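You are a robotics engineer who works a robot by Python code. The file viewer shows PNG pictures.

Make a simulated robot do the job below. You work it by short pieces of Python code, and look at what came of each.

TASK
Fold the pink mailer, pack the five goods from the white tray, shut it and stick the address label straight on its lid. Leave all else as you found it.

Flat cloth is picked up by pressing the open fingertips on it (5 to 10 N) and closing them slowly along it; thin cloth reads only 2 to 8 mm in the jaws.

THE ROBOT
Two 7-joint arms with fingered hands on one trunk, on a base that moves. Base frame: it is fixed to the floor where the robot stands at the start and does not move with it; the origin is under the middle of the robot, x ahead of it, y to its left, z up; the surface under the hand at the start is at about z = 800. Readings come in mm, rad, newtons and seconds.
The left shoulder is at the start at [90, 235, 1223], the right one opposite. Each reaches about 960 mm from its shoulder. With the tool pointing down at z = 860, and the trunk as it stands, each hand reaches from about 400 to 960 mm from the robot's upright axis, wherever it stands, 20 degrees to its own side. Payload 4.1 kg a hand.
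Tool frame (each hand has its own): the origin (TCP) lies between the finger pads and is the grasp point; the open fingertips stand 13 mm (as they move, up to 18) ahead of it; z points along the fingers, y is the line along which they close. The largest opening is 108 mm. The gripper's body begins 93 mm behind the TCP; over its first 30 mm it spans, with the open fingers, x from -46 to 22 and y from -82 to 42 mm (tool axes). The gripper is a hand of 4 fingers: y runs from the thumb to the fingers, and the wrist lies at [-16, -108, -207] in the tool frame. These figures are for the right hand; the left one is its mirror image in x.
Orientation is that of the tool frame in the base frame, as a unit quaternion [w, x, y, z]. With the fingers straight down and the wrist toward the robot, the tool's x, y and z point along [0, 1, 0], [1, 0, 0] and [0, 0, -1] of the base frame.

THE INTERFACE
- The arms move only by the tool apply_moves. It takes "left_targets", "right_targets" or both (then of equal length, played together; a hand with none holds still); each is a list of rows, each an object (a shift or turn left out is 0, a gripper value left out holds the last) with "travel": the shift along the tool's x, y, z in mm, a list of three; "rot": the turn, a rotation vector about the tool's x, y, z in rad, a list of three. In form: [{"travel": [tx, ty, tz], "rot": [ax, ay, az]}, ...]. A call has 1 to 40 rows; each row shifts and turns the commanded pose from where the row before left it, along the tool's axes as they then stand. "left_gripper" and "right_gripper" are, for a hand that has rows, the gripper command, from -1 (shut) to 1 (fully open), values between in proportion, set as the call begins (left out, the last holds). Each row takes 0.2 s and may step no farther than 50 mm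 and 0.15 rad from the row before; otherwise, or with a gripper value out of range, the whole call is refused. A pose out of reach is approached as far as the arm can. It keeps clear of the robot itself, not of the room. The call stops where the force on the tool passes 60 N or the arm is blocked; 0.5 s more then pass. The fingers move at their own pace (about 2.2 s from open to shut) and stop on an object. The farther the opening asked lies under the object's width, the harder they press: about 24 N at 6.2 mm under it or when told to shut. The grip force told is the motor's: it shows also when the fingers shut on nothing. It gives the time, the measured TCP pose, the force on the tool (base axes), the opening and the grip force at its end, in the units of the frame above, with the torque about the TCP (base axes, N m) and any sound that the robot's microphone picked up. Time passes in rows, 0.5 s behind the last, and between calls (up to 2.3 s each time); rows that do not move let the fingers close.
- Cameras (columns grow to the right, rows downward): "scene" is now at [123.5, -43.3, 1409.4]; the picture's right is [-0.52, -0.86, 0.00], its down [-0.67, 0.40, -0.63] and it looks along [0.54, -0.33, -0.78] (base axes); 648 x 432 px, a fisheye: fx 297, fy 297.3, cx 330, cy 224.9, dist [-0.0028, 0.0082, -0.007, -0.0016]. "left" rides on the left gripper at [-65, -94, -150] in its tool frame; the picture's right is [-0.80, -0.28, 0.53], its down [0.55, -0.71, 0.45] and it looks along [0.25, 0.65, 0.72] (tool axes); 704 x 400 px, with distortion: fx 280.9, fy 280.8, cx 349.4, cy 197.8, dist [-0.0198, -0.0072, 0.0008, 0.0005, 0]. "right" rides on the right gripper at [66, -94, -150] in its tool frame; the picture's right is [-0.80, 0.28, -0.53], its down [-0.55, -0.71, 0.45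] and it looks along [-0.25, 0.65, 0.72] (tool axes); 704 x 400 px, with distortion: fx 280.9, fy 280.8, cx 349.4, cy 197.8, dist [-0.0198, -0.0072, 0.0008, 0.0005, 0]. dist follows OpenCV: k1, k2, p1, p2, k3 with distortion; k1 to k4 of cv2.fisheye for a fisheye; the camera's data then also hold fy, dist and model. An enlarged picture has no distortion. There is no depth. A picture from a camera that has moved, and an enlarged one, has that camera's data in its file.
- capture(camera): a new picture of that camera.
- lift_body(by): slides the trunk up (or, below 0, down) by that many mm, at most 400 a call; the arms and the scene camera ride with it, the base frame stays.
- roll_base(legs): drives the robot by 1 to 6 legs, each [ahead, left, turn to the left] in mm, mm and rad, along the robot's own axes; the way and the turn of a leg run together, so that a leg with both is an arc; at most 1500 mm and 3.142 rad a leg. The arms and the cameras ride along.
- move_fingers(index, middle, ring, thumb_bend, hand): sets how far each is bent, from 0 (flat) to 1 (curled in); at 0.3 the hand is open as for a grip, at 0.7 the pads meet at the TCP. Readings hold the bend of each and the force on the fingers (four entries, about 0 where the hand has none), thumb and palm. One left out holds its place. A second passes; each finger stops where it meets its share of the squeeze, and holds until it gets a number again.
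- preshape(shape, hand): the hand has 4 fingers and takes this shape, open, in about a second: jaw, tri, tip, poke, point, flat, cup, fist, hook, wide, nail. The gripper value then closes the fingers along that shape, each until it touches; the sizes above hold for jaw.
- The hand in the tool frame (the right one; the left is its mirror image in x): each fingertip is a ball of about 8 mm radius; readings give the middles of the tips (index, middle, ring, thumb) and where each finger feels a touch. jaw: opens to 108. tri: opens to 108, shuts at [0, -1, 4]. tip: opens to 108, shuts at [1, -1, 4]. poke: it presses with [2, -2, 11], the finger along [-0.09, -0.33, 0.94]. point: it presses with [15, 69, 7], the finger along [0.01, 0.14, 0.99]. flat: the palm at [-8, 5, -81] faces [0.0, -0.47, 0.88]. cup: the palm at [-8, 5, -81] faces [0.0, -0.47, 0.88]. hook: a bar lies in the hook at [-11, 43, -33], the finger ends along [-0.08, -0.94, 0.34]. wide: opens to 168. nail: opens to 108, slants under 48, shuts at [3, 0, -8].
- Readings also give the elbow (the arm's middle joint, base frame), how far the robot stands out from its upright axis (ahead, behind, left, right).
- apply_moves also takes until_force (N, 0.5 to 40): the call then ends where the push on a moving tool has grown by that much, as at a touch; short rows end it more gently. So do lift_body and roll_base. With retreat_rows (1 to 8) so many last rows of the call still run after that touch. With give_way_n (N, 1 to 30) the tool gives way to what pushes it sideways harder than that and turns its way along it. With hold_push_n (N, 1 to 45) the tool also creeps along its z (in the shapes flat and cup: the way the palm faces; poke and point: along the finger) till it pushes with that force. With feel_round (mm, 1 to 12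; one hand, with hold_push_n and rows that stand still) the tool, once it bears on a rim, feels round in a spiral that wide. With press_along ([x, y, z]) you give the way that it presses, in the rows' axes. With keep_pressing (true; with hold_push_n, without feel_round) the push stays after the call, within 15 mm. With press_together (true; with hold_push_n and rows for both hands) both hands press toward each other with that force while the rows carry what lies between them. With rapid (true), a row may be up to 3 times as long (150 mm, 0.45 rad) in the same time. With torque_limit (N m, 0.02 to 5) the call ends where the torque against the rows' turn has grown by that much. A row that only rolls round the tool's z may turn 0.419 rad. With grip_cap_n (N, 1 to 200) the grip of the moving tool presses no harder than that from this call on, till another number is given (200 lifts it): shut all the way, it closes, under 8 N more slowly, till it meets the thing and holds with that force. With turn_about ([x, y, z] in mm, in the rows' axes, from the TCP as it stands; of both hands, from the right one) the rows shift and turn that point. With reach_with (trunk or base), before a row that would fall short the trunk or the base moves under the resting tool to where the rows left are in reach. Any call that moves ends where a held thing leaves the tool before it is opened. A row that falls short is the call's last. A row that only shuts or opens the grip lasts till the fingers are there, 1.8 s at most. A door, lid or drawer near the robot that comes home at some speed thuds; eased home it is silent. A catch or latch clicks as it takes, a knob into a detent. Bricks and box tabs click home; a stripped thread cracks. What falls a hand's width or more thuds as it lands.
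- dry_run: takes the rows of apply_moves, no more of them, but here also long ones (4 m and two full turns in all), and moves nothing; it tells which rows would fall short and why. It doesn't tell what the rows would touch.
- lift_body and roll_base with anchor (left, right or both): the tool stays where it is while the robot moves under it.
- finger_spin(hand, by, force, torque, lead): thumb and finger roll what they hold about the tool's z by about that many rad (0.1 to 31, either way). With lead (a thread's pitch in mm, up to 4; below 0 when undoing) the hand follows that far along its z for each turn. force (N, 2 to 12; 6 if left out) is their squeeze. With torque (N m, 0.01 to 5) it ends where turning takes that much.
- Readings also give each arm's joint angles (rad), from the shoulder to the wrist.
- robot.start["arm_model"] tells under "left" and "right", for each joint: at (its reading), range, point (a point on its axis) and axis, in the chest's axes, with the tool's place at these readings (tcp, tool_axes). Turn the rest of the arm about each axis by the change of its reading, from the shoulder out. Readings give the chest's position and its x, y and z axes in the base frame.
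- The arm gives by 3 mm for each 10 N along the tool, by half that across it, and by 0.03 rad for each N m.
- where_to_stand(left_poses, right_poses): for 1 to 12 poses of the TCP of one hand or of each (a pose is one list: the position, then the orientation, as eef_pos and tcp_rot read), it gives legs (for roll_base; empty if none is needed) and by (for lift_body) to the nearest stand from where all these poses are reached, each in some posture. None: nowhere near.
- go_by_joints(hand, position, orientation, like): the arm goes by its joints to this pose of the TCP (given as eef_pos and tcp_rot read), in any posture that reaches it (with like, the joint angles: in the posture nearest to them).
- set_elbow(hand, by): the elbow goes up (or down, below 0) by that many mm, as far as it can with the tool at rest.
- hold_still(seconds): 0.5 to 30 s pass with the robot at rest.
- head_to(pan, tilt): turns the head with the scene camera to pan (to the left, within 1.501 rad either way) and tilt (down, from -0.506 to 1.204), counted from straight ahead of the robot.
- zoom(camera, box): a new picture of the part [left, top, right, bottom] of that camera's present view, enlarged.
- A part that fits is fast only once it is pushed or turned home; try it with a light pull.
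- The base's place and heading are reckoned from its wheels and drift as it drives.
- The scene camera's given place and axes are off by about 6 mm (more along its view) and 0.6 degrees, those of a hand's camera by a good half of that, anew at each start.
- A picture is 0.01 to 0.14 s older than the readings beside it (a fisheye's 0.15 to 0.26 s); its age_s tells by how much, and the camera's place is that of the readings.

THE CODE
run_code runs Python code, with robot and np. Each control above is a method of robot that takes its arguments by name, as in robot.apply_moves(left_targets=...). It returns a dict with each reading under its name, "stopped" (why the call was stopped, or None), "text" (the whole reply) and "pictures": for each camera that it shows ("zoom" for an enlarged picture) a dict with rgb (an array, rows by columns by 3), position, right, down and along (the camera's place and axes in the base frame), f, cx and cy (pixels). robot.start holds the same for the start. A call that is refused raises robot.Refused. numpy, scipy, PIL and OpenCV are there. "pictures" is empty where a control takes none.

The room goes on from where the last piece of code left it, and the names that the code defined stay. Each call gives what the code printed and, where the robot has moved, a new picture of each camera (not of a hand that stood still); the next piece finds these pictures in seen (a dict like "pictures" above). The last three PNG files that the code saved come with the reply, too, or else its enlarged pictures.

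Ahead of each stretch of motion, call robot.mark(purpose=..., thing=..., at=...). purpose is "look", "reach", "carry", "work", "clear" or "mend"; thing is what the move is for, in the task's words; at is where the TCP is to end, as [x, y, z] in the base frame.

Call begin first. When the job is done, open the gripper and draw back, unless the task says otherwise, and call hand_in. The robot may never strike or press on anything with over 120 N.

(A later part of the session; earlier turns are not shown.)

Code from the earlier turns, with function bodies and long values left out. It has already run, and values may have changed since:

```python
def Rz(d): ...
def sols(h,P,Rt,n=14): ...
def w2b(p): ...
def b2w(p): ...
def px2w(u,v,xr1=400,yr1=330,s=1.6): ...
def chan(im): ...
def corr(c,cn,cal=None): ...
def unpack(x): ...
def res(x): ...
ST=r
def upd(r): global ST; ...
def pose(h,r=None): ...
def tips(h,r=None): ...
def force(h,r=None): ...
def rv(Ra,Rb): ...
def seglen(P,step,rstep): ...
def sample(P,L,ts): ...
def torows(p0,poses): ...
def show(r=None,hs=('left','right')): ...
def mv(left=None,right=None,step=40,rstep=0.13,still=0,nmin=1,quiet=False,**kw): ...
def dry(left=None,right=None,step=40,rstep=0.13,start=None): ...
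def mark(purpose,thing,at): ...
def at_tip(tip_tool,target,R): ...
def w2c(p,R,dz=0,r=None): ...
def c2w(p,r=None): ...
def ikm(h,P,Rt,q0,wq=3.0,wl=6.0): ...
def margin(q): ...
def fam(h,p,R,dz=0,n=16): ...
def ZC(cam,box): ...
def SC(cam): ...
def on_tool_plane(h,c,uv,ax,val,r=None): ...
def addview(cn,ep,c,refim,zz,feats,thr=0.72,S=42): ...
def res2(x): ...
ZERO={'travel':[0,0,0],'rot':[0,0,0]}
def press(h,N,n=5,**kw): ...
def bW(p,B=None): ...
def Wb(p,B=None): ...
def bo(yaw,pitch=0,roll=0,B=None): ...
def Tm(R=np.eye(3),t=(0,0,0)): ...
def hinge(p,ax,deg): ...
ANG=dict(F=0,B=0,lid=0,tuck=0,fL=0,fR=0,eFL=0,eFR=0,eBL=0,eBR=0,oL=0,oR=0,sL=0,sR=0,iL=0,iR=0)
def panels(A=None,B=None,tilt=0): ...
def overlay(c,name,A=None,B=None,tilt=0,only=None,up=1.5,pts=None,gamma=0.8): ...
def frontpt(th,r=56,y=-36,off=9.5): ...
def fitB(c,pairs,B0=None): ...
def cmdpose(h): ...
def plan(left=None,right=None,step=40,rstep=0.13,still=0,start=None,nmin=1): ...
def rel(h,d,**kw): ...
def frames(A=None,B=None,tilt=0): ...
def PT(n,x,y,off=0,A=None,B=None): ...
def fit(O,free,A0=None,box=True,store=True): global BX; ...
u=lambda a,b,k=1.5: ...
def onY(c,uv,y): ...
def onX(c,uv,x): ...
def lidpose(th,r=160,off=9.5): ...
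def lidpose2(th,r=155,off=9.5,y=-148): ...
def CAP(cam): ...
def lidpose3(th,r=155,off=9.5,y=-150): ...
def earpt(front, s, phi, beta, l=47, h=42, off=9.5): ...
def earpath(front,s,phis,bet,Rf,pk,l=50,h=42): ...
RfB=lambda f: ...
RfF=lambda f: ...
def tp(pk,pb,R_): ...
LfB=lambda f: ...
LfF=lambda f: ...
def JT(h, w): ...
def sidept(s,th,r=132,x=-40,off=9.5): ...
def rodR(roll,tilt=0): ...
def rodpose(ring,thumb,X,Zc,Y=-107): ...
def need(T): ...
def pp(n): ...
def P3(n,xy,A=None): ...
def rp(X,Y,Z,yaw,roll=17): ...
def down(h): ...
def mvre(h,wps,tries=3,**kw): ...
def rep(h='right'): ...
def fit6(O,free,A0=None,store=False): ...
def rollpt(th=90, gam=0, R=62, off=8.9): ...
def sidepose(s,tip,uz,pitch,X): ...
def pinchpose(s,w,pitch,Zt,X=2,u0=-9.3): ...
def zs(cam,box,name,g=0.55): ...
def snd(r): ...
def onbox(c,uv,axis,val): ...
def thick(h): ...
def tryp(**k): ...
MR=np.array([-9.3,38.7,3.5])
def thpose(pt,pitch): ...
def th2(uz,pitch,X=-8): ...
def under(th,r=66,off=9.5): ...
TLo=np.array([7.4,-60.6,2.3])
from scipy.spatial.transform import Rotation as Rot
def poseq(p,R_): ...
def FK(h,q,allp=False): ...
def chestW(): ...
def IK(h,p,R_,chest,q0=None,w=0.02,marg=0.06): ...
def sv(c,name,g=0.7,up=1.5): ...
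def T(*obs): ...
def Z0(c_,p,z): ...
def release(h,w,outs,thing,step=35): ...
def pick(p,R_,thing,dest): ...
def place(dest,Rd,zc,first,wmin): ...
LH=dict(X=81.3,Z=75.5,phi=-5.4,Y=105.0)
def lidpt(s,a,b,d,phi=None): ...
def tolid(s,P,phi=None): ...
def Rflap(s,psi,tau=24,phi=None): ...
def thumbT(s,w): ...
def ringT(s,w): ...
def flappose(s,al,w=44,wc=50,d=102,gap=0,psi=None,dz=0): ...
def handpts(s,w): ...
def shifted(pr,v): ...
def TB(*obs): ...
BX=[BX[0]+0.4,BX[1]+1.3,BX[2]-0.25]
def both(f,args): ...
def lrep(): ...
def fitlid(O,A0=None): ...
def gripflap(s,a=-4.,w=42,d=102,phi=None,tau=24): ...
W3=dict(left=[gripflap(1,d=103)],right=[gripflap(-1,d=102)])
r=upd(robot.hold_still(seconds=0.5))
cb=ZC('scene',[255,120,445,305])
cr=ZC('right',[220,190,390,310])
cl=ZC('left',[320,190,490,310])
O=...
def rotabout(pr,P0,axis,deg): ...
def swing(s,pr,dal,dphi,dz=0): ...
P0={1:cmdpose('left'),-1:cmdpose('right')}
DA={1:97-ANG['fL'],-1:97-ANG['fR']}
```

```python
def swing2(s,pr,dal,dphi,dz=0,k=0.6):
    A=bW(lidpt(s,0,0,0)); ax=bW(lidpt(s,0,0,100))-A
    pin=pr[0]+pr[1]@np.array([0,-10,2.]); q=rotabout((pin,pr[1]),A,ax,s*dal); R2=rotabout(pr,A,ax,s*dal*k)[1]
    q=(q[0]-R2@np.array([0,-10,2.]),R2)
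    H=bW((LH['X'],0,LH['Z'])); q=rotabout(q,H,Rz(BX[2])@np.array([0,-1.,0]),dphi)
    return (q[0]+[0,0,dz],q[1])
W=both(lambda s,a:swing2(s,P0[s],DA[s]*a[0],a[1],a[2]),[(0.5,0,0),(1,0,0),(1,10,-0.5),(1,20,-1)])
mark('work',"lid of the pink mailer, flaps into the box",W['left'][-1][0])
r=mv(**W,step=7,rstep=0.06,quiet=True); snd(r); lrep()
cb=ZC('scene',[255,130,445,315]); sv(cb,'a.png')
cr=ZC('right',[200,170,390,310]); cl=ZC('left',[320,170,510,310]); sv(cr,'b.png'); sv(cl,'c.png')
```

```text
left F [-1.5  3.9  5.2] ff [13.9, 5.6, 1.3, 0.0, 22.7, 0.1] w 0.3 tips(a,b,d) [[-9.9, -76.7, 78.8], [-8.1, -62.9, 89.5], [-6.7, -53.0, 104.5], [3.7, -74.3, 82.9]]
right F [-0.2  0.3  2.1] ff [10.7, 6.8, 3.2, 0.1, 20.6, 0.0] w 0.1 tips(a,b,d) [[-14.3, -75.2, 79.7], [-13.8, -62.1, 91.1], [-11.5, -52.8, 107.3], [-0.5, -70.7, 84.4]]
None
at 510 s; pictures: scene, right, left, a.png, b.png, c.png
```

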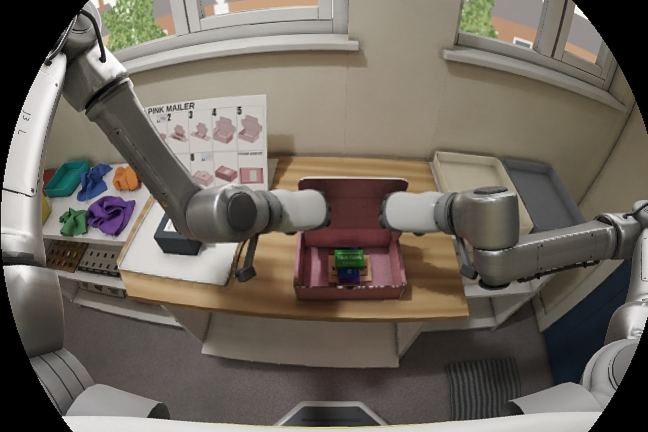

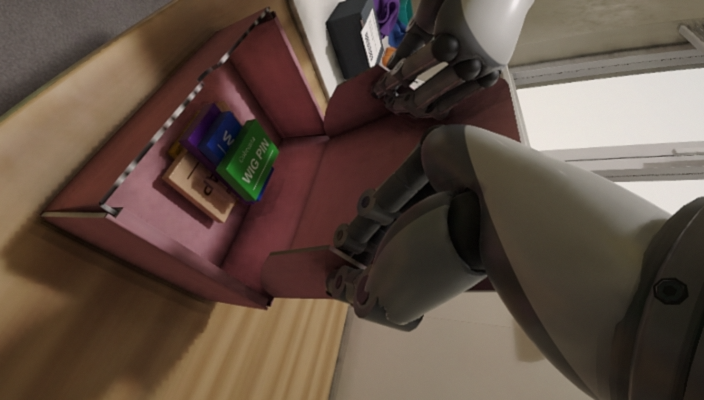

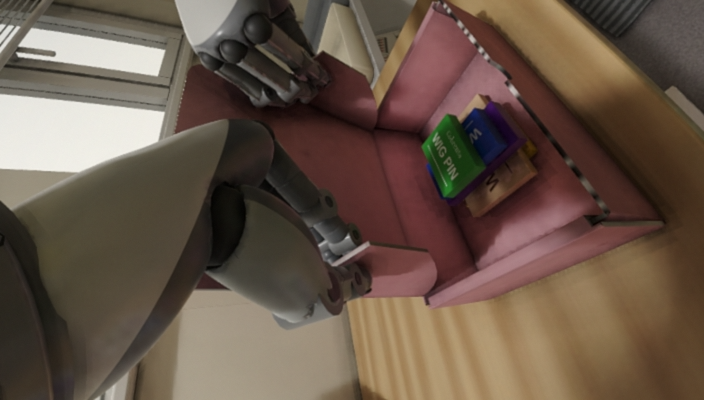

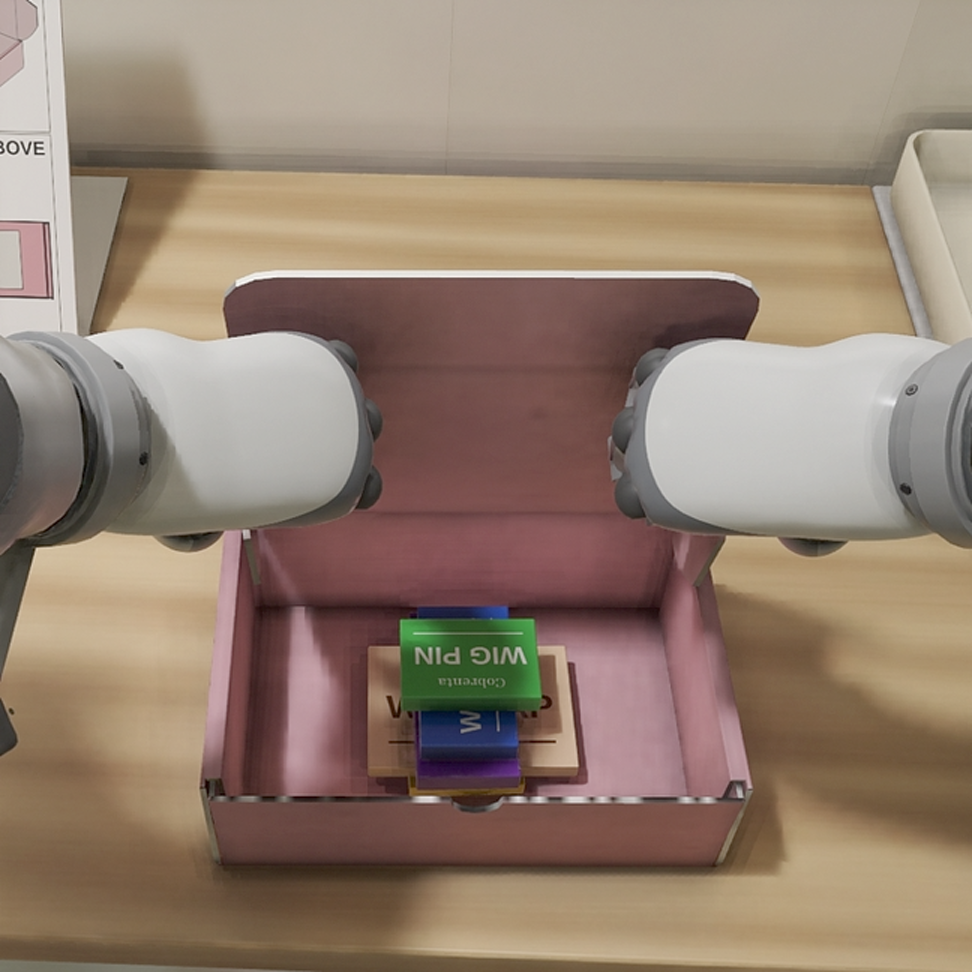

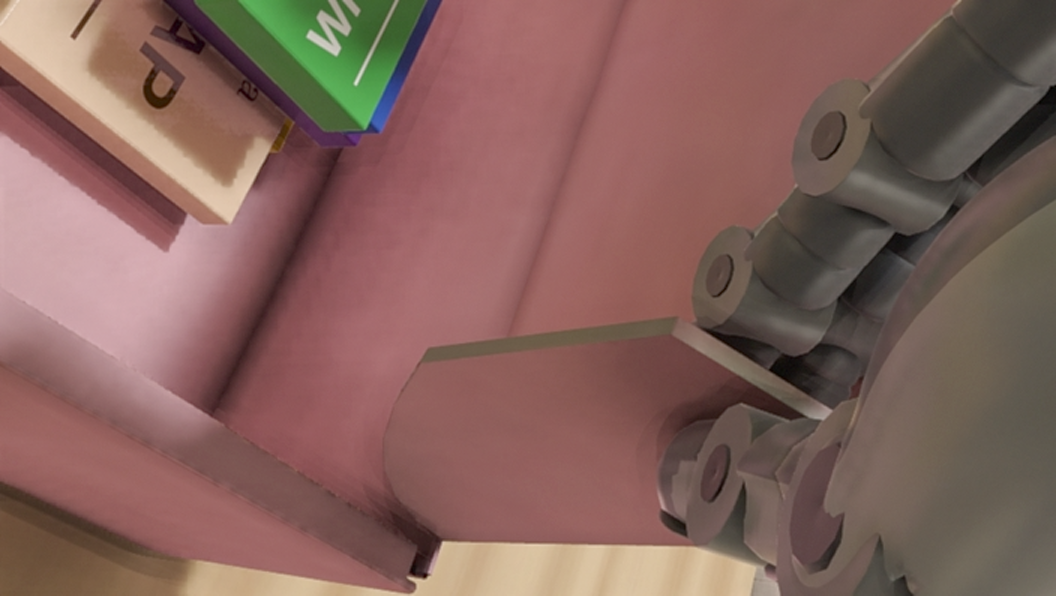

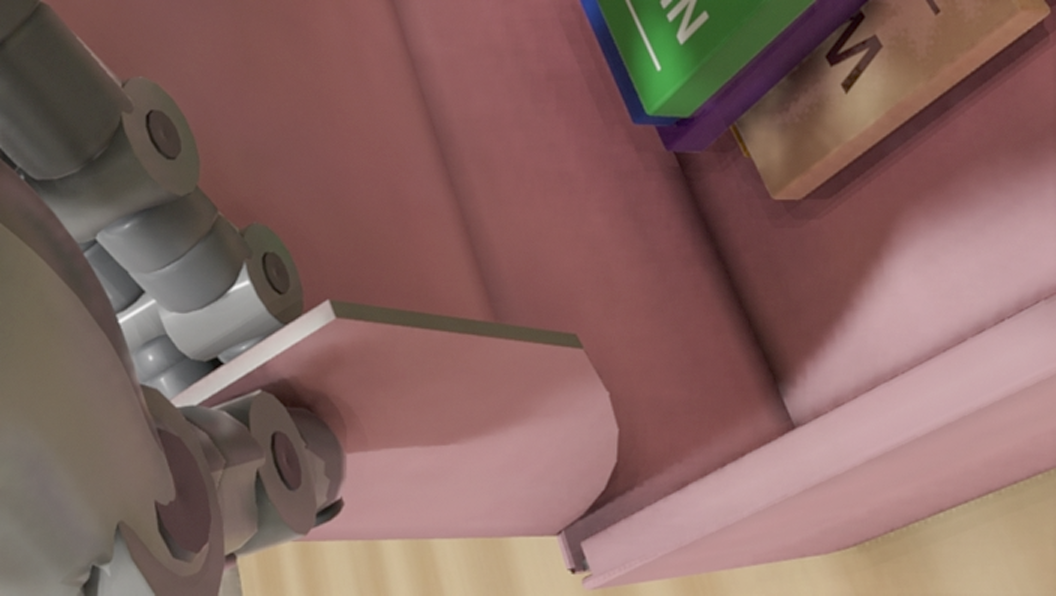

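```python
W=both(lambda s,a:swing2(s,P0[s],DA[s],a[0],a[1]),[(30,-0.5),(40,0),(50,0),(57,0)])
mark('work',"lid of the pink mailer, flaps into the box",W['left'][-1][0])
if tryp(**W):
    r=mv(**W,step=9,rstep=0.07,quiet=True); snd(r)
LH['phi']=51.8; lrep()
cb=ZC('scene',[255,150,445,335]); sv(cb,'a.png')
cr=ZC('right',[150,120,450,340]); cl=ZC('left',[260,120,560,340]); sv(cr,'b.png'); sv(cl,'c.png')
```

```text
every row is in reach
left F [-0.2  1.2  0.2] ff [10.6, 5.1, 1.1, 0.1, 18.0, 0.1] w 0.3 tips(a,b,d) [[-10.8, -41.2, 102.2], [-9.7, -24.0, 109.0], [-7.8, -10.3, 118.7], [2.7, -37.4, 105.3]]
right F [ 1.2 -1.2  2.8] ff [12.1, 5.5, 1.9, 0.0, 20.4, 0.0] w 0.1 tips(a,b,d) [[-14.8, -43.9, 102.5], [-13.7, -27.0, 109.9], [-11.6, -14.3, 121.3], [-0.5, -39.0, 106.0]]
None
at 513 s; pictures: scene, right, left, a.png, b.png, c.png
```

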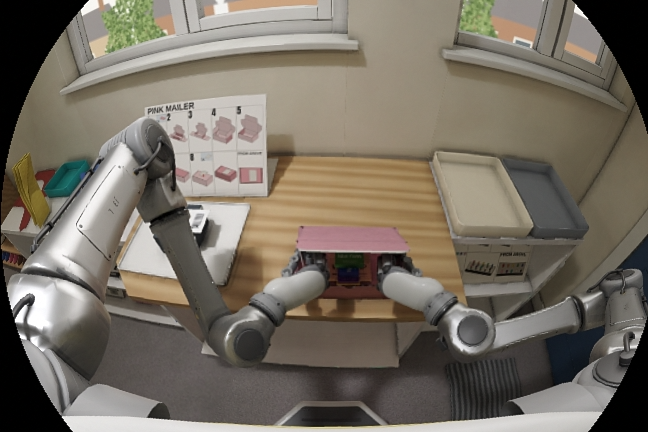

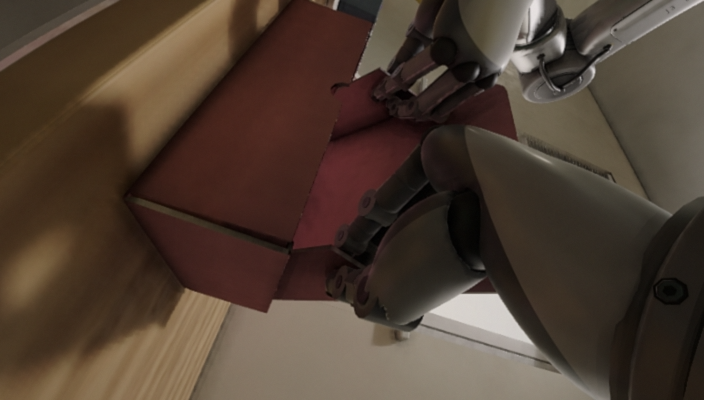

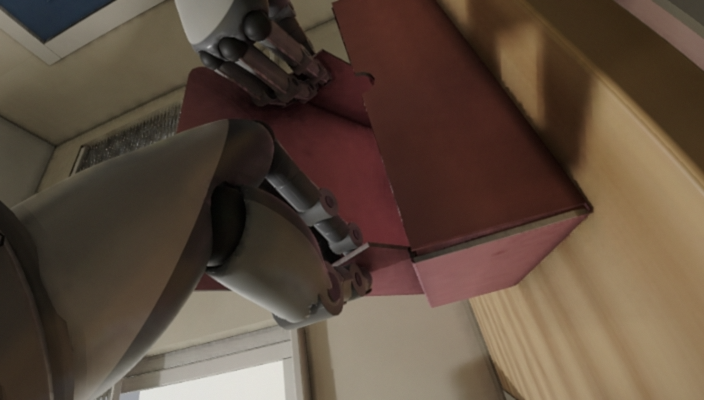

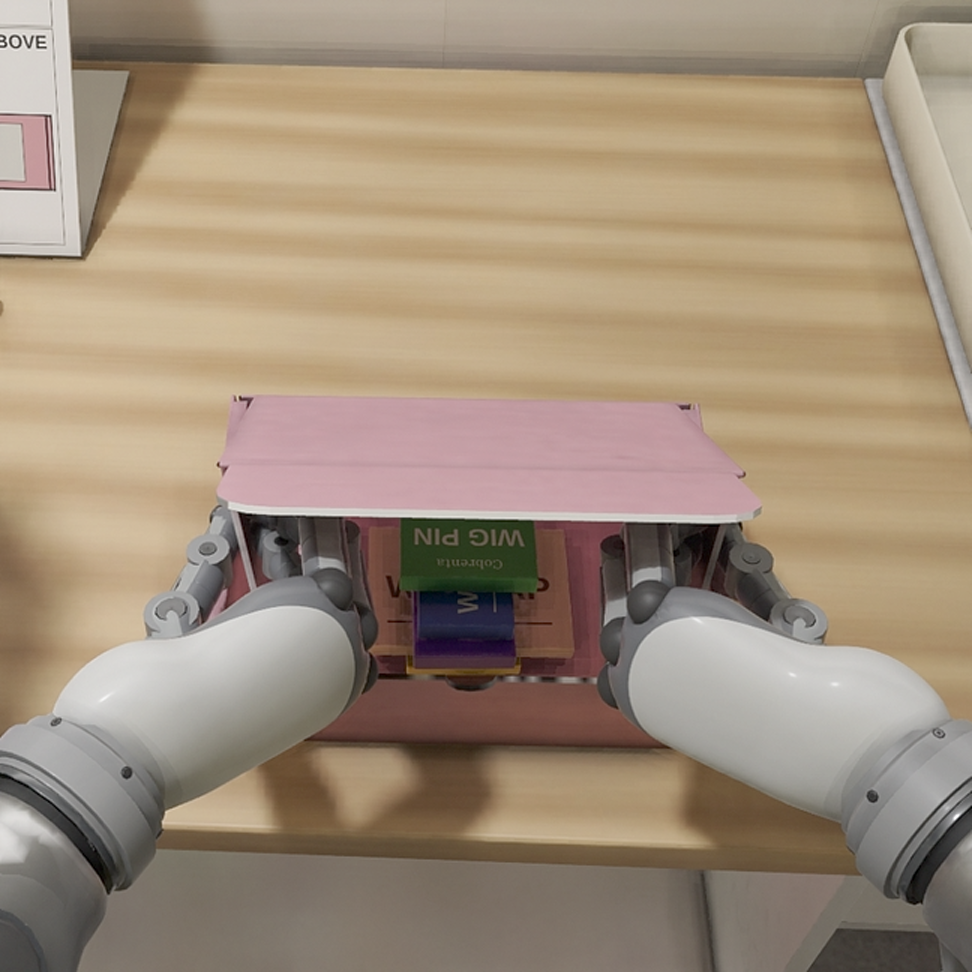

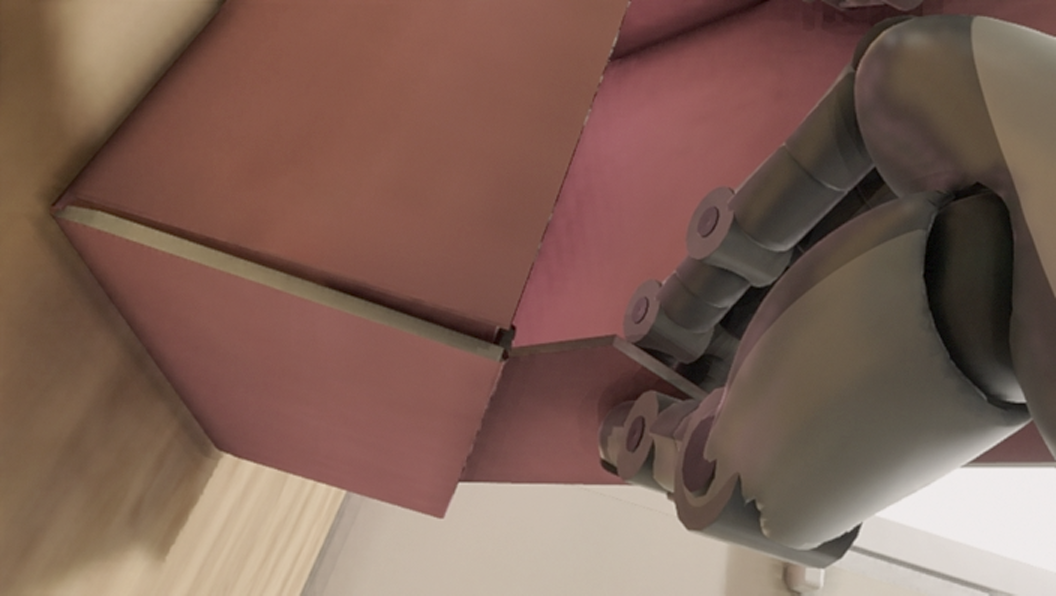

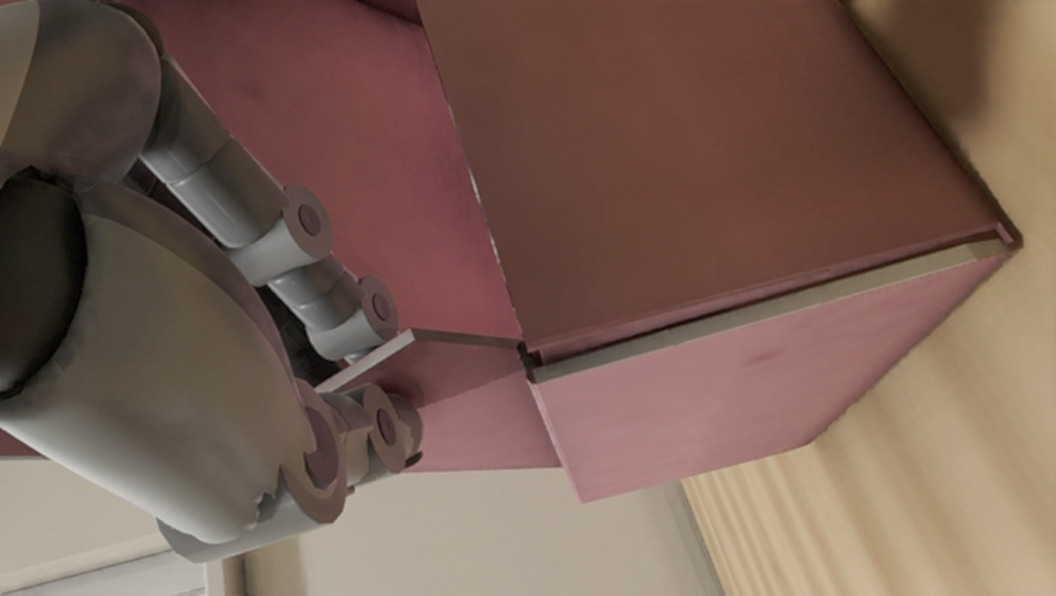

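```python
p,R_=cmdpose('right'); zb=R_[:,2]
Rpin=bo(90,45)
outs=[(p-zb*30,R_),(p-zb*58,R_)]
nxt=[(p-zb*62+[0,-55,2],R_),(bW((-62,-215,135)),Rot.from_matrix(R_).as_matrix()@Rot.from_rotvec(Rot.from_matrix(R_.T@Rpin).as_rotvec()*0.4).as_matrix()),tp(MR,(5,-150,112),Rpin),tp(MR,(20,-128,100),Rpin)]
if tryp(right=outs+nxt+[tp(MR,(20,-118,84),Rpin)]):
    mark('clear',"right flap of the lid",outs[-1][0])
    a=plan(right=outs+nxt,step=28,rstep=0.12); a['right_targets']=[ZERO]*3+a['right_targets']
    r=upd(robot.apply_moves(**a,right_gripper=61/54-1)); snd(r); print(r['stopped'])
rep('right');rep('left')
cb=ZC('scene',[270,195,440,325]); sv(cb,'a.png')
cr=ZC('right',[200,120,420,330]); sv(cr,'b.png')
```

```text
every row is in reach
None
519.7 None F [ 0.59 -0.25  0.  ] ff [0.0, 0.0, 0.0, 0.0, 0.0, 0.1] w 60.8 gf 0.0 sound None
  box tips [[1.9, -128.7, 96.8], [20.2, -129.2, 97.4], [39.2, -131.2, 100.0], [14.8, -184.0, 43.1]] 
  tool [[8.8, 38.1, 4.4], [-9.5, 38.2, 3.6], [-28.5, 38.7, 0.2], [-4.2, -38.9, 3.1]] None
519.7 None F [ 0.21 -0.36  1.2 ] ff [13.5, 5.6, 2.5, 0.0, 22.1, 0.0] w 0.3 gf 24.1 sound None
  box tips [[-22.4, 94.2, 106.4], [-18.0, 94.5, 124.6], [-16.2, 95.1, 141.5], [-23.1, 106.8, 111.7]] 
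  tool [[-7.0, -5.1, 2.6], [11.5, -2.1, 2.4], [28.2, 0.1, 0.0], [0.2, -16.8, 1.7]] [[-7.5, -9.6, 1.8], [11.3, -7.2, 2.7], [28.4, -6.2, 0.7], [-0.8, -11.9, 1.9]]
at 520 s; pictures: scene, right, a.png, b.png
```

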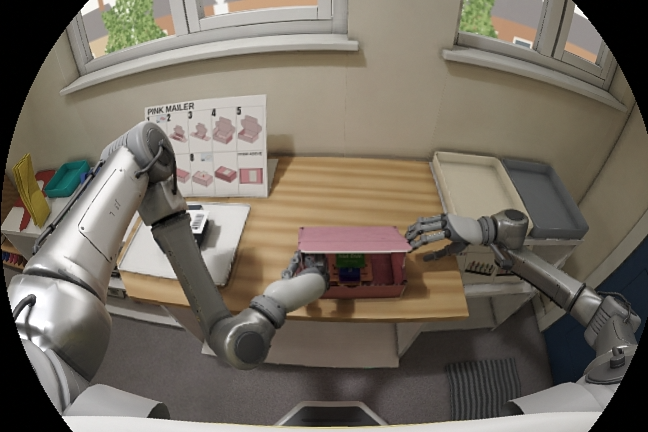

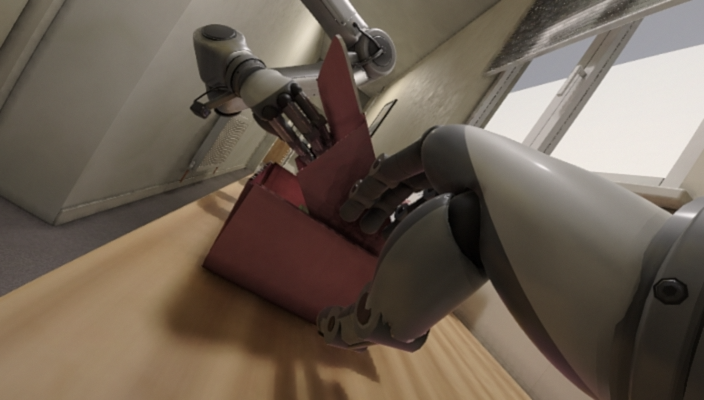

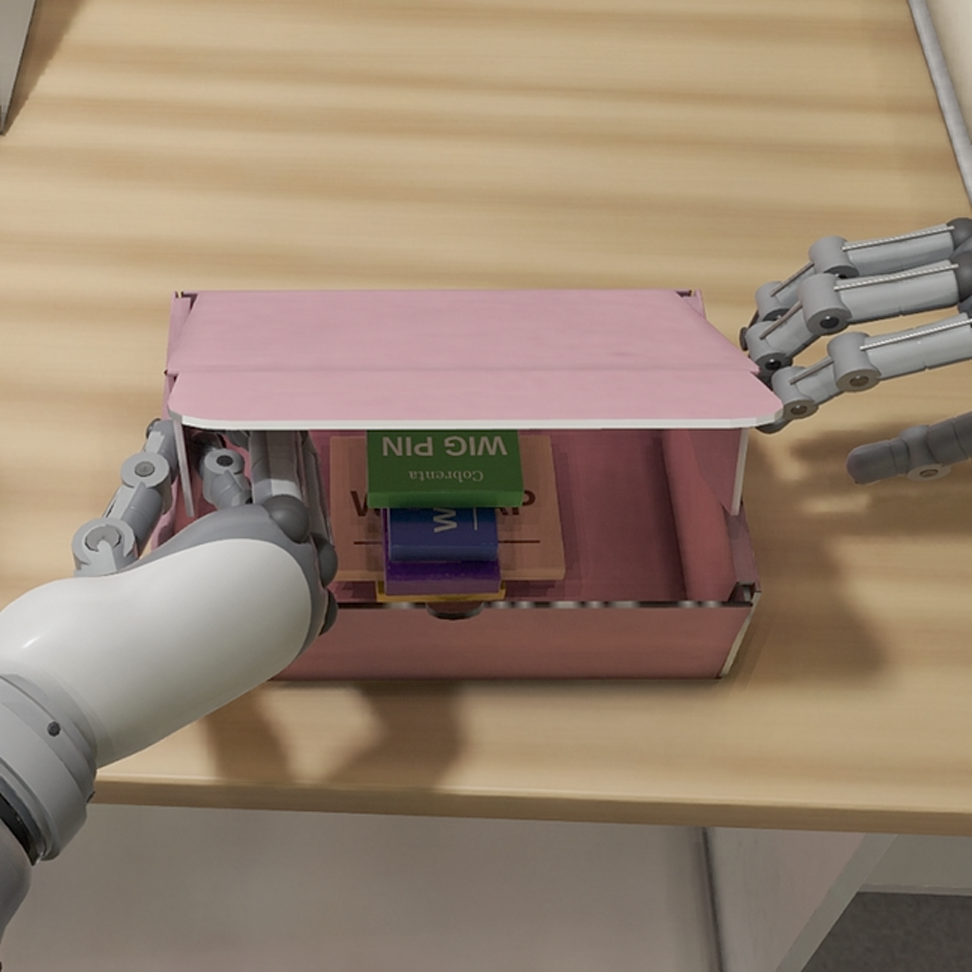

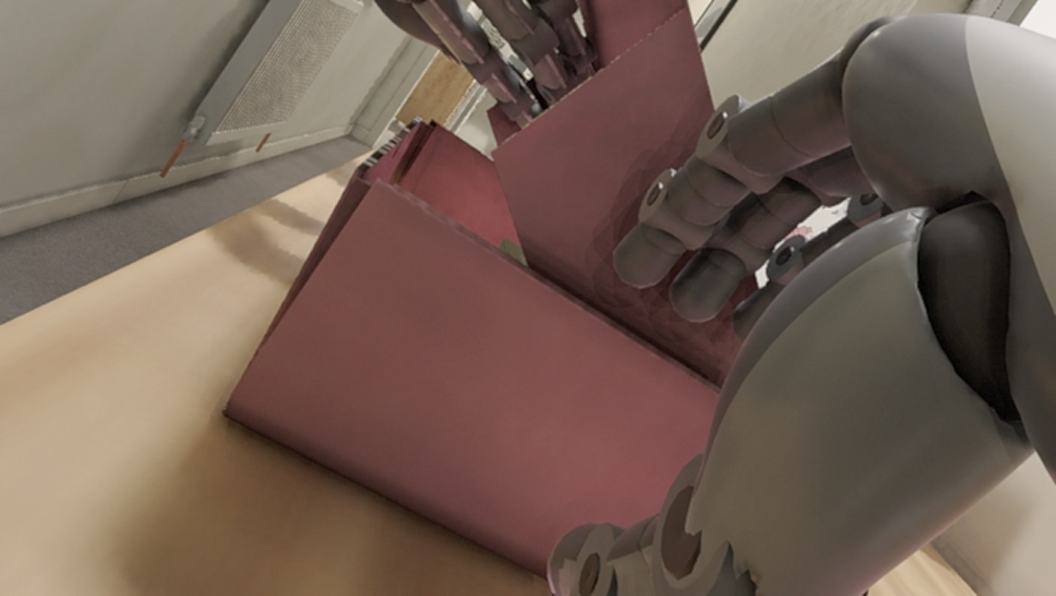

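```python
print('front top',TB((cb,(760,593)),(cr,(367,181))),'front bot',TB((cb,(727,676)),(cr,(226,414))),'flap corner',TB((cb,(740,512)),(cr,(492,153))))
for z in (74,77): print(z,[onbox(cb,u(*p),2,z).round(1).tolist() for p in [(760,593),(702,291),(175,292),(752,585),(738,585),(750,606),(680,291),(197,291)]])
print([onbox(cr,u(*p),1,-117).round(1).tolist() for p in [(367,181),(520,270),(715,392),(226,414),(545,577)]])
print([onbox(cb,u(*p),2,0).round(1).tolist() for p in [(727,676),(280,676)]])
```

```text
front top (array([ -66. , -120. ,   74.7]), [0.3, 0.3]) front bot (array([ -63.3, -121. ,    2.5]), [1.2, 1.2]) flap corner (array([ -43.8, -111.4,   97.7]), [0.8, 0.8])
74 [[-65.9, -120.2, 74.0], [85.6, -118.9, 74.0], [82.0, 115.9, 74.0], [-62.5, -117.7, 74.0], [-62.6, -112.3, 74.0], [-71.6, -115.5, 74.0], [85.5, -109.1, 74.0], [82.7, 106.2, 74.0]]
77 [[-67.6, -119.3, 77.0], [83.0, -118.0, 77.0], [79.4, 115.5, 77.0], [-64.2, -116.9, 77.0], [-64.3, -111.5, 77.0], [-73.2, -114.7, 77.0], [82.9, -108.3, 77.0], [80.2, 105.8, 77.0]]
[[-65.8, -117.0, 74.3], [-19.3, -117.0, 75.9], [49.7, -117.0, 76.2], [-62.3, -117.0, 1.0], [39.6, -117.0, 1.6]]
[[-63.4, -121.8, 0.0], [-65.9, 65.7, 0.0]]
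at 520 s; pictures: none, as the robot has not moved
```

```python
q=bW((10,-1.7,0)); BX=[float(q[0]),float(q[1]),BX[2]+0.4]; ANG.update(B=90,lid=52,fL=95,fR=88); LH.update(X=74.0)
Rpin=bo(90,45)
MRw=np.array([-9.5,38.2,3.8])
tgt=tp(MRw,(13,-119.0,86),Rpin)
mark('work','right wall of the mailer, held down',tgt[0]-[0,0,4])
r=mv(right=[tp(MRw,(12,-121,93),Rpin),tgt],step=8,quiet=True); rep('right')
press('right',14,press_along=down('right')); rep('right'); rep('left')
cb=ZC('scene',[350,215,440,305]); sv(cb,'a.png')
cr=ZC('right',[280,160,420,280]); sv(cr,'b.png')
```

```text
520.7 None F [-0.62  0.34 -0.9 ] ff [0.0, 0.0, 0.1, 0.1, 0.1, 0.0] w 60.8 gf 0.2 sound None
  box tips [[-3.6, -119.4, 86.7], [14.7, -120.0, 87.3], [33.7, -122.2, 90.0], [9.0, -175.0, 33.2]] 
  tool [[8.8, 38.1, 4.4], [-9.5, 38.2, 3.6], [-28.5, 38.7, 0.2], [-4.2, -38.9, 3.1]] None
t 522.2 stopped: None
  right p [ -88.07 -132.2    54.4 ] z [ 0.01  0.72 -0.7 ] y [0.01 0.7  0.72] F [-2.62 -2.83 12.  ] w 64.4 gf 0.2 ff [2.3, 10.4, 0.0, 0.0, 0.0, 0.0]
     tips [[-97.3, -101.3, 80.1], [-78.1, -101.6, 81.4], [-59.3, -105.5, 82.1], [-84.1, -157.1, 24.3]] q [0.38, 0.948, -0.789, 1.449, -0.504, 1.103, 1.215] elb [-385. -469.  195.]
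  * left_mean force [0.67, 0.65, 1.39]
  * left_touch [[-6.3, -10.3, 2.3], [9.1, -7.7, 2.5], [27.3, -4.2, 1.4], [-0.4, -11.5, 1.2]]
  * right_mean force [-0.98, -1.91, 7.58]
  * right_still pressing with 14
  * right_touch [[11.3, 40.9, 12.2], [-8.5, 42.0, 13.2], None, None]
  * right joints allow a turn about the tool's z of [4.538, -6.283]
522.2 None F [-2.62 -2.83 12.  ] ff [2.3, 10.4, 0.0, 0.0, 0.0, 0.0] w 64.4 gf 0.2 sound None
  box tips [[-5.0, -118.4, 80.1], [14.2, -118.5, 81.4], [33.0, -122.2, 82.1], [8.6, -174.0, 24.3]] 
  tool [[9.5, 39.9, 4.2], [-9.7, 40.8, 3.3], [-28.5, 38.7, 0.2], [-4.2, -38.9, 3.1]] [[11.3, 40.9, 12.2], [-8.5, 42.0, 13.2], None, None]
522.2 None F [0.64 1.02 2.  ] ff [13.1, 6.5, 1.1, 0.0, 21.8, 0.1] w 0.3 gf 24.6 sound None
  box tips [[-31.8, 96.3, 106.5], [-27.4, 95.8, 122.1], [-23.9, 97.3, 141.7], [-32.5, 109.0, 111.8]] 
  tool [[-7.0, -5.1, 2.6], [8.9, -1.7, 3.0], [28.7, 0.3, 1.7], [0.2, -16.8, 1.7]] [[-6.3, -10.3, 2.3], [9.1, -7.7, 2.5], [27.3, -4.2, 1.4], [-0.4, -11.5, 1.2]]
at 522 s; pictures: scene, right, a.png, b.png
```

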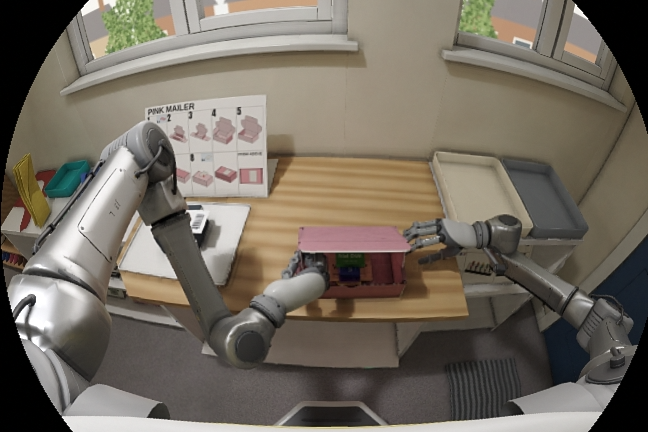

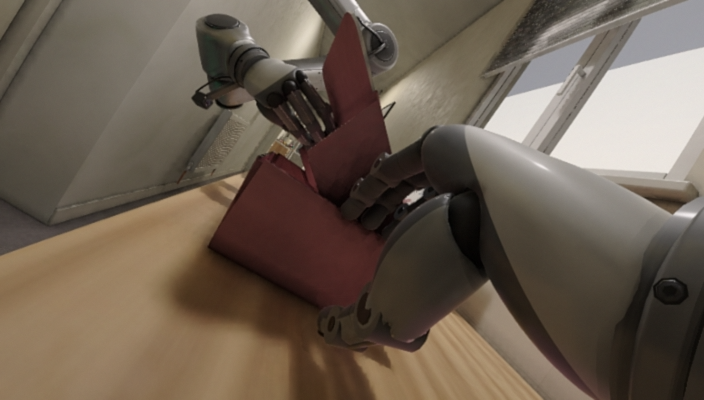

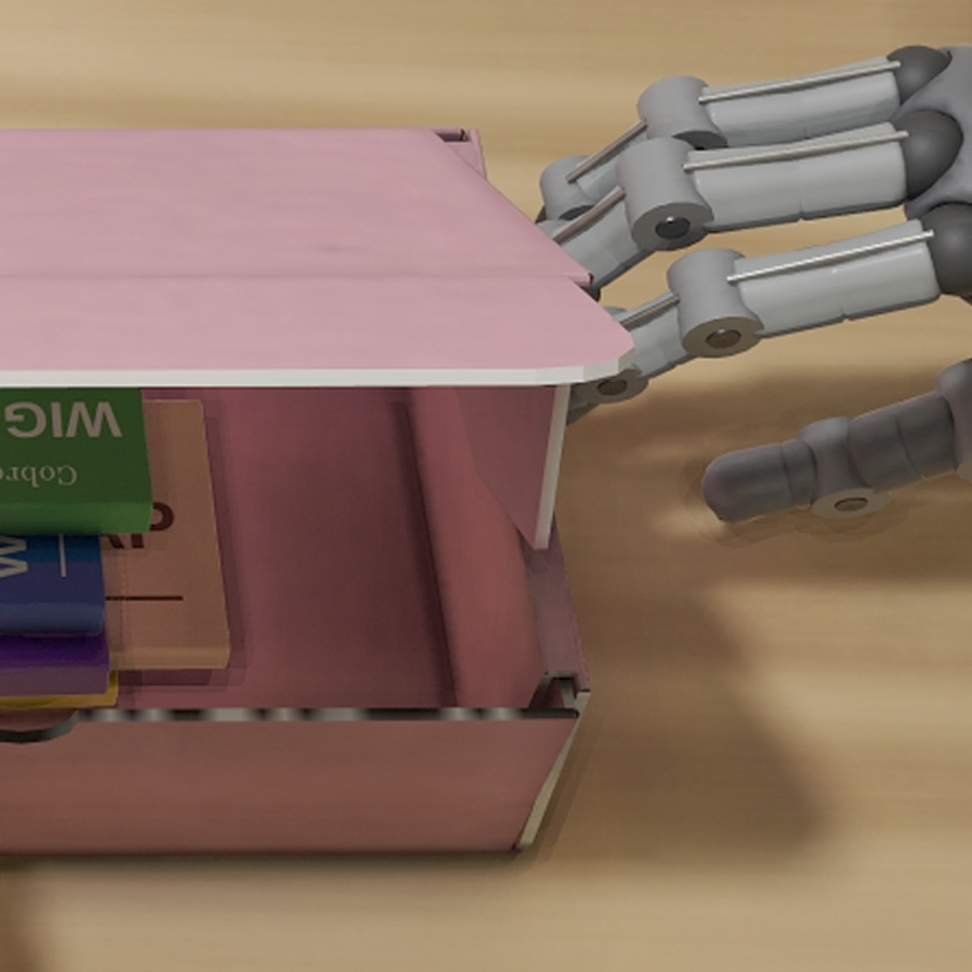

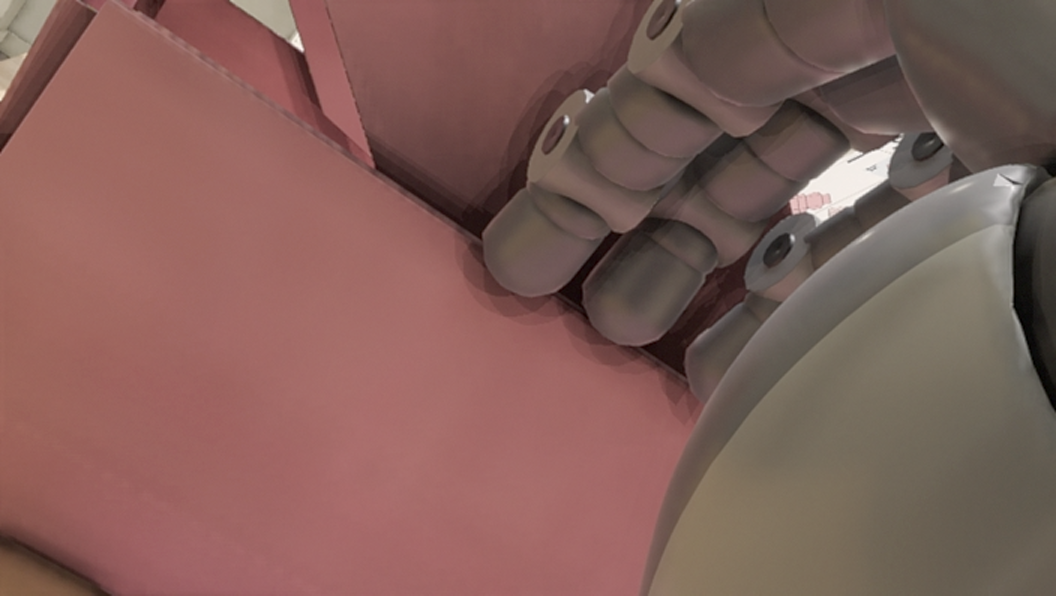

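```python
def slerp(A,B,t): return A@Rot.from_rotvec(Rot.from_matrix(A.T@B).as_rotvec()*t).as_matrix()
p,R_=cmdpose('left'); zb=R_[:,2]; Rt=bo(-10,15)
outs=[(p-zb*30,R_),(p-zb*58,R_)]
nxt=[(p-zb*66+[0,55,4],R_),(bW((-105,215,165)),slerp(R_,Rt,0.35)),(bW((-85,200,245)),slerp(R_,Rt,0.75)),(bW((-60,165,285)),Rt)]
def tuckpt(phi,beta,s,off=9.0,Y=-62):
    # thumb ball on the tuck flap's outer face; phi: lid from upright, beta: fold of the tuck flap, s: from its crease
    f=np.radians(phi); g=np.radians(phi+beta)
    h=np.array([LH['X']-LL*np.sin(f),LH['Z']+LL*np.cos(f)])
    q=h+s*np.array([-np.sin(g),np.cos(g)])+off*np.array([np.cos(g),np.sin(g)])
    return np.array([q[0],Y,q[1]])
LL=143.5
test=[tp(TLo,tuckpt(45,0,57,30),bo(-10,15)),tp(TLo,tuckpt(90,0,55),bo(-10,15)),tp(TLo,tuckpt(75,80,50),bo(-10,45)),tp(TLo,tuckpt(64,95,50),bo(-10,45))]
if tryp(left=outs+nxt+test):
    mark('clear',"left flap of the lid",outs[-1][0])
    a=plan(left=outs+nxt,step=30,rstep=0.12); a['left_targets']=[ZERO]*3+a['left_targets']
    r=upd(robot.apply_moves(**a,left_gripper=1)); snd(r); print(r['stopped'])
rep('right');rep('left')
cb=ZC('scene',[270,175,440,315]); sv(cb,'a.png')
cr=ZC('right',[180,0,440,280]); sv(cr,'b.png')
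```

```text
left hand would fall short: row 5, 6, 7, 8, 9, 10, 11, 12, 13, 14, 15 (row 5: joint 4 at its end (1 is at the shoulder); short by 3.0 mm and 0.017 rad; another posture of the arm reaches the last pose; with reach_with the robot looks for a place from which the rows are in reach)
522.2 None F [-2.62 -2.83 12.  ] ff [2.3, 10.4, 0.0, 0.0, 0.0, 0.0] w 64.4 gf 0.2 sound None
  box tips [[-5.0, -118.4, 80.1], [14.2, -118.5, 81.4], [33.0, -122.2, 82.1], [8.6, -174.0, 24.3]] 
  tool [[9.5, 39.9, 4.2], [-9.7, 40.8, 3.3], [-28.5, 38.7, 0.2], [-4.2, -38.9, 3.1]] [[11.3, 40.9, 12.2], [-8.5, 42.0, 13.2], None, None]
522.2 None F [0.64 1.02 2.  ] ff [13.1, 6.5, 1.1, 0.0, 21.8, 0.1] w 0.3 gf 24.6 sound None
  box tips [[-31.8, 96.3, 106.5], [-27.4, 95.8, 122.1], [-23.9, 97.3, 141.7], [-32.5, 109.0, 111.8]] 
  tool [[-7.0, -5.1, 2.6], [8.9, -1.7, 3.0], [28.7, 0.3, 1.7], [0.2, -16.8, 1.7]] [[-6.3, -10.3, 2.3], [9.1, -7.7, 2.5], [27.3, -4.2, 1.4], [-0.4, -11.5, 1.2]]
at 522 s; pictures: scene, a.png, b.png
```

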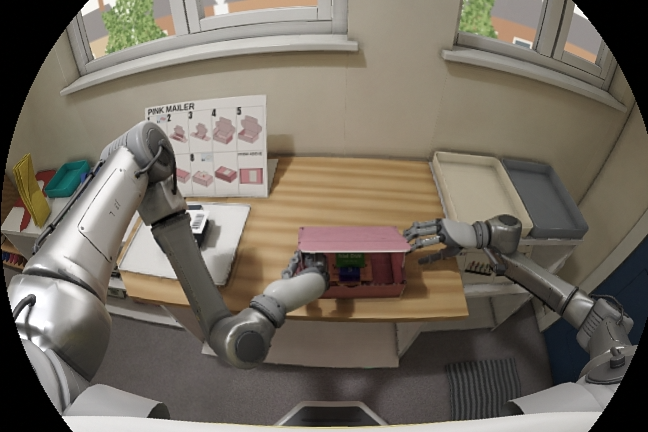

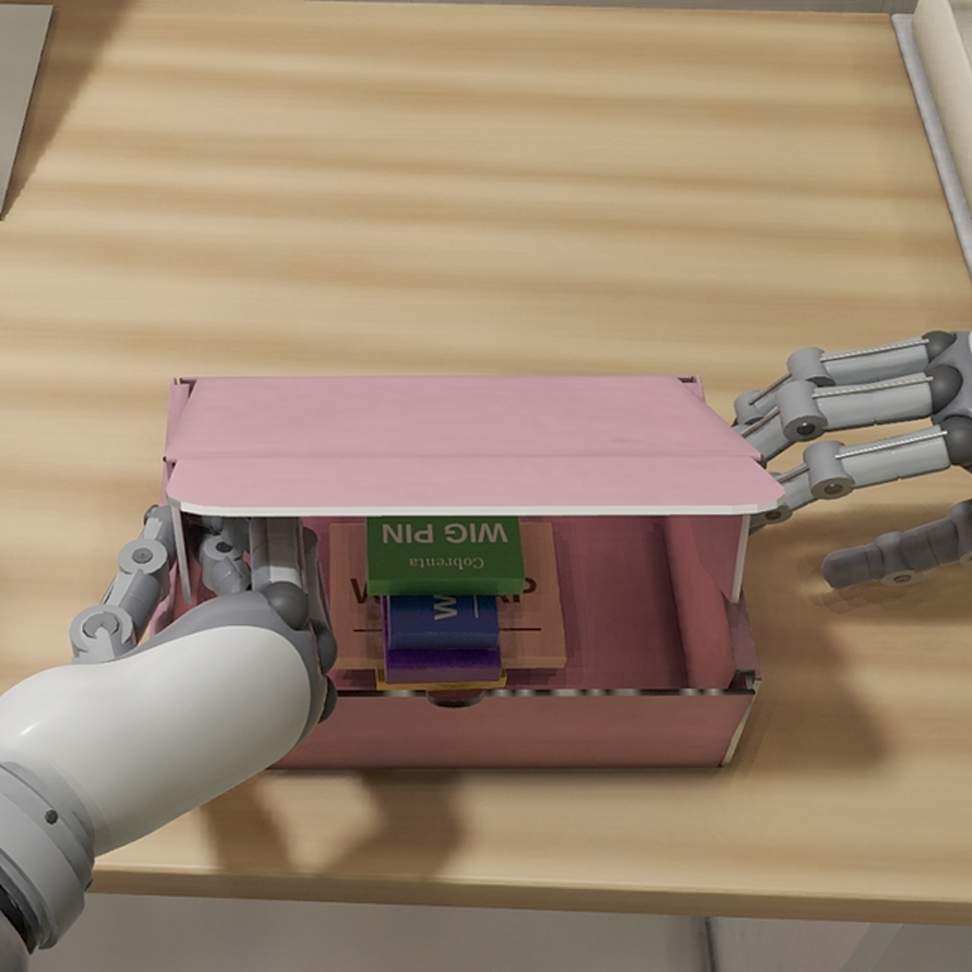

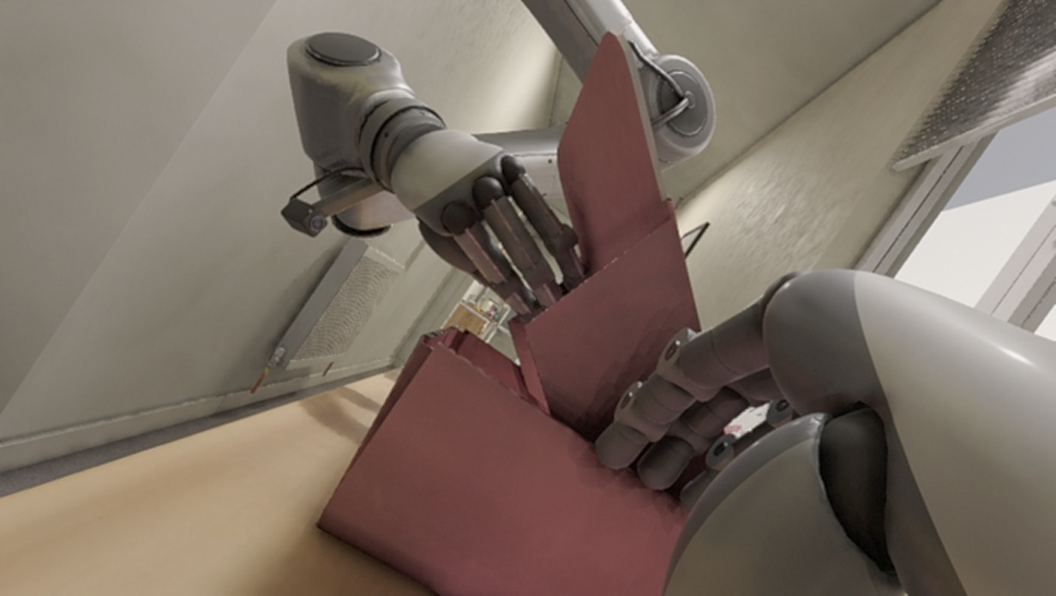

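```python
p,R_=cmdpose('left'); zb=R_[:,2]; Ru=bo(-80,15)
outs=[(p-zb*28,R_),(p-zb*54,R_)]
R1=Rz(-14)@R_
nxt=[(p-zb*58+[0,50,4],R1),(bW((-82,205,150)),slerp(Rz(-35)@R_,Ru,0.3)),(bW((-50,205,225)),slerp(R_,Ru,0.85)),(bW((-30,165,285)),bo(-70,15))]
over=[(bW((-10,40,295)),bo(-35,15))]
if tryp(left=outs+nxt+over+test[:1]):
    mark('clear',"left flap of the lid",outs[-1][0])
    a=plan(left=outs+nxt,step=30,rstep=0.12); a['left_targets']=[ZERO]*3+a['left_targets']
    r=upd(robot.apply_moves(**a,left_gripper=1)); snd(r); print(r['stopped'])
    rep('right');rep('left')
    cb=ZC('scene',[270,175,440,315]); sv(cb,'a.png')
    cr=ZC('right',[180,0,440,280]); sv(cr,'b.png')
```

```text
every row is in reach
None
531.6 None F [-0.85  0.07 12.9 ] ff [0.0, 13.4, 0.0, 0.1, 0.0, 0.0] w 61.3 gf 0.0 sound None
  box tips [[-5.2, -118.9, 81.5], [13.4, -120.2, 82.5], [32.3, -121.9, 85.7], [8.1, -173.7, 27.8]] 
  tool [[9.0, 37.8, 5.1], [-9.6, 37.6, 3.6], [-28.5, 38.7, 0.2], [-4.2, -38.9, 3.1]] [None, [-7.8, 38.0, 12.6], None, None]
531.6 None F [ 0.45  0.23 -0.2 ] ff [0.0, 0.1, 0.0, 0.0, 0.0, 0.0] w 105.6 gf 0.0 sound None
  box tips [[-17.4, 108.3, 295.7], [0.3, 112.2, 295.2], [18.1, 119.9, 299.0], [-42.0, 224.8, 265.9]] 
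  tool [[-9.1, 59.7, 3.7], [8.8, 61.9, 4.9], [28.2, 61.8, 1.0], [7.9, -61.9, 1.7]] None
at 532 s; pictures: scene, right, left, a.png, b.png
```

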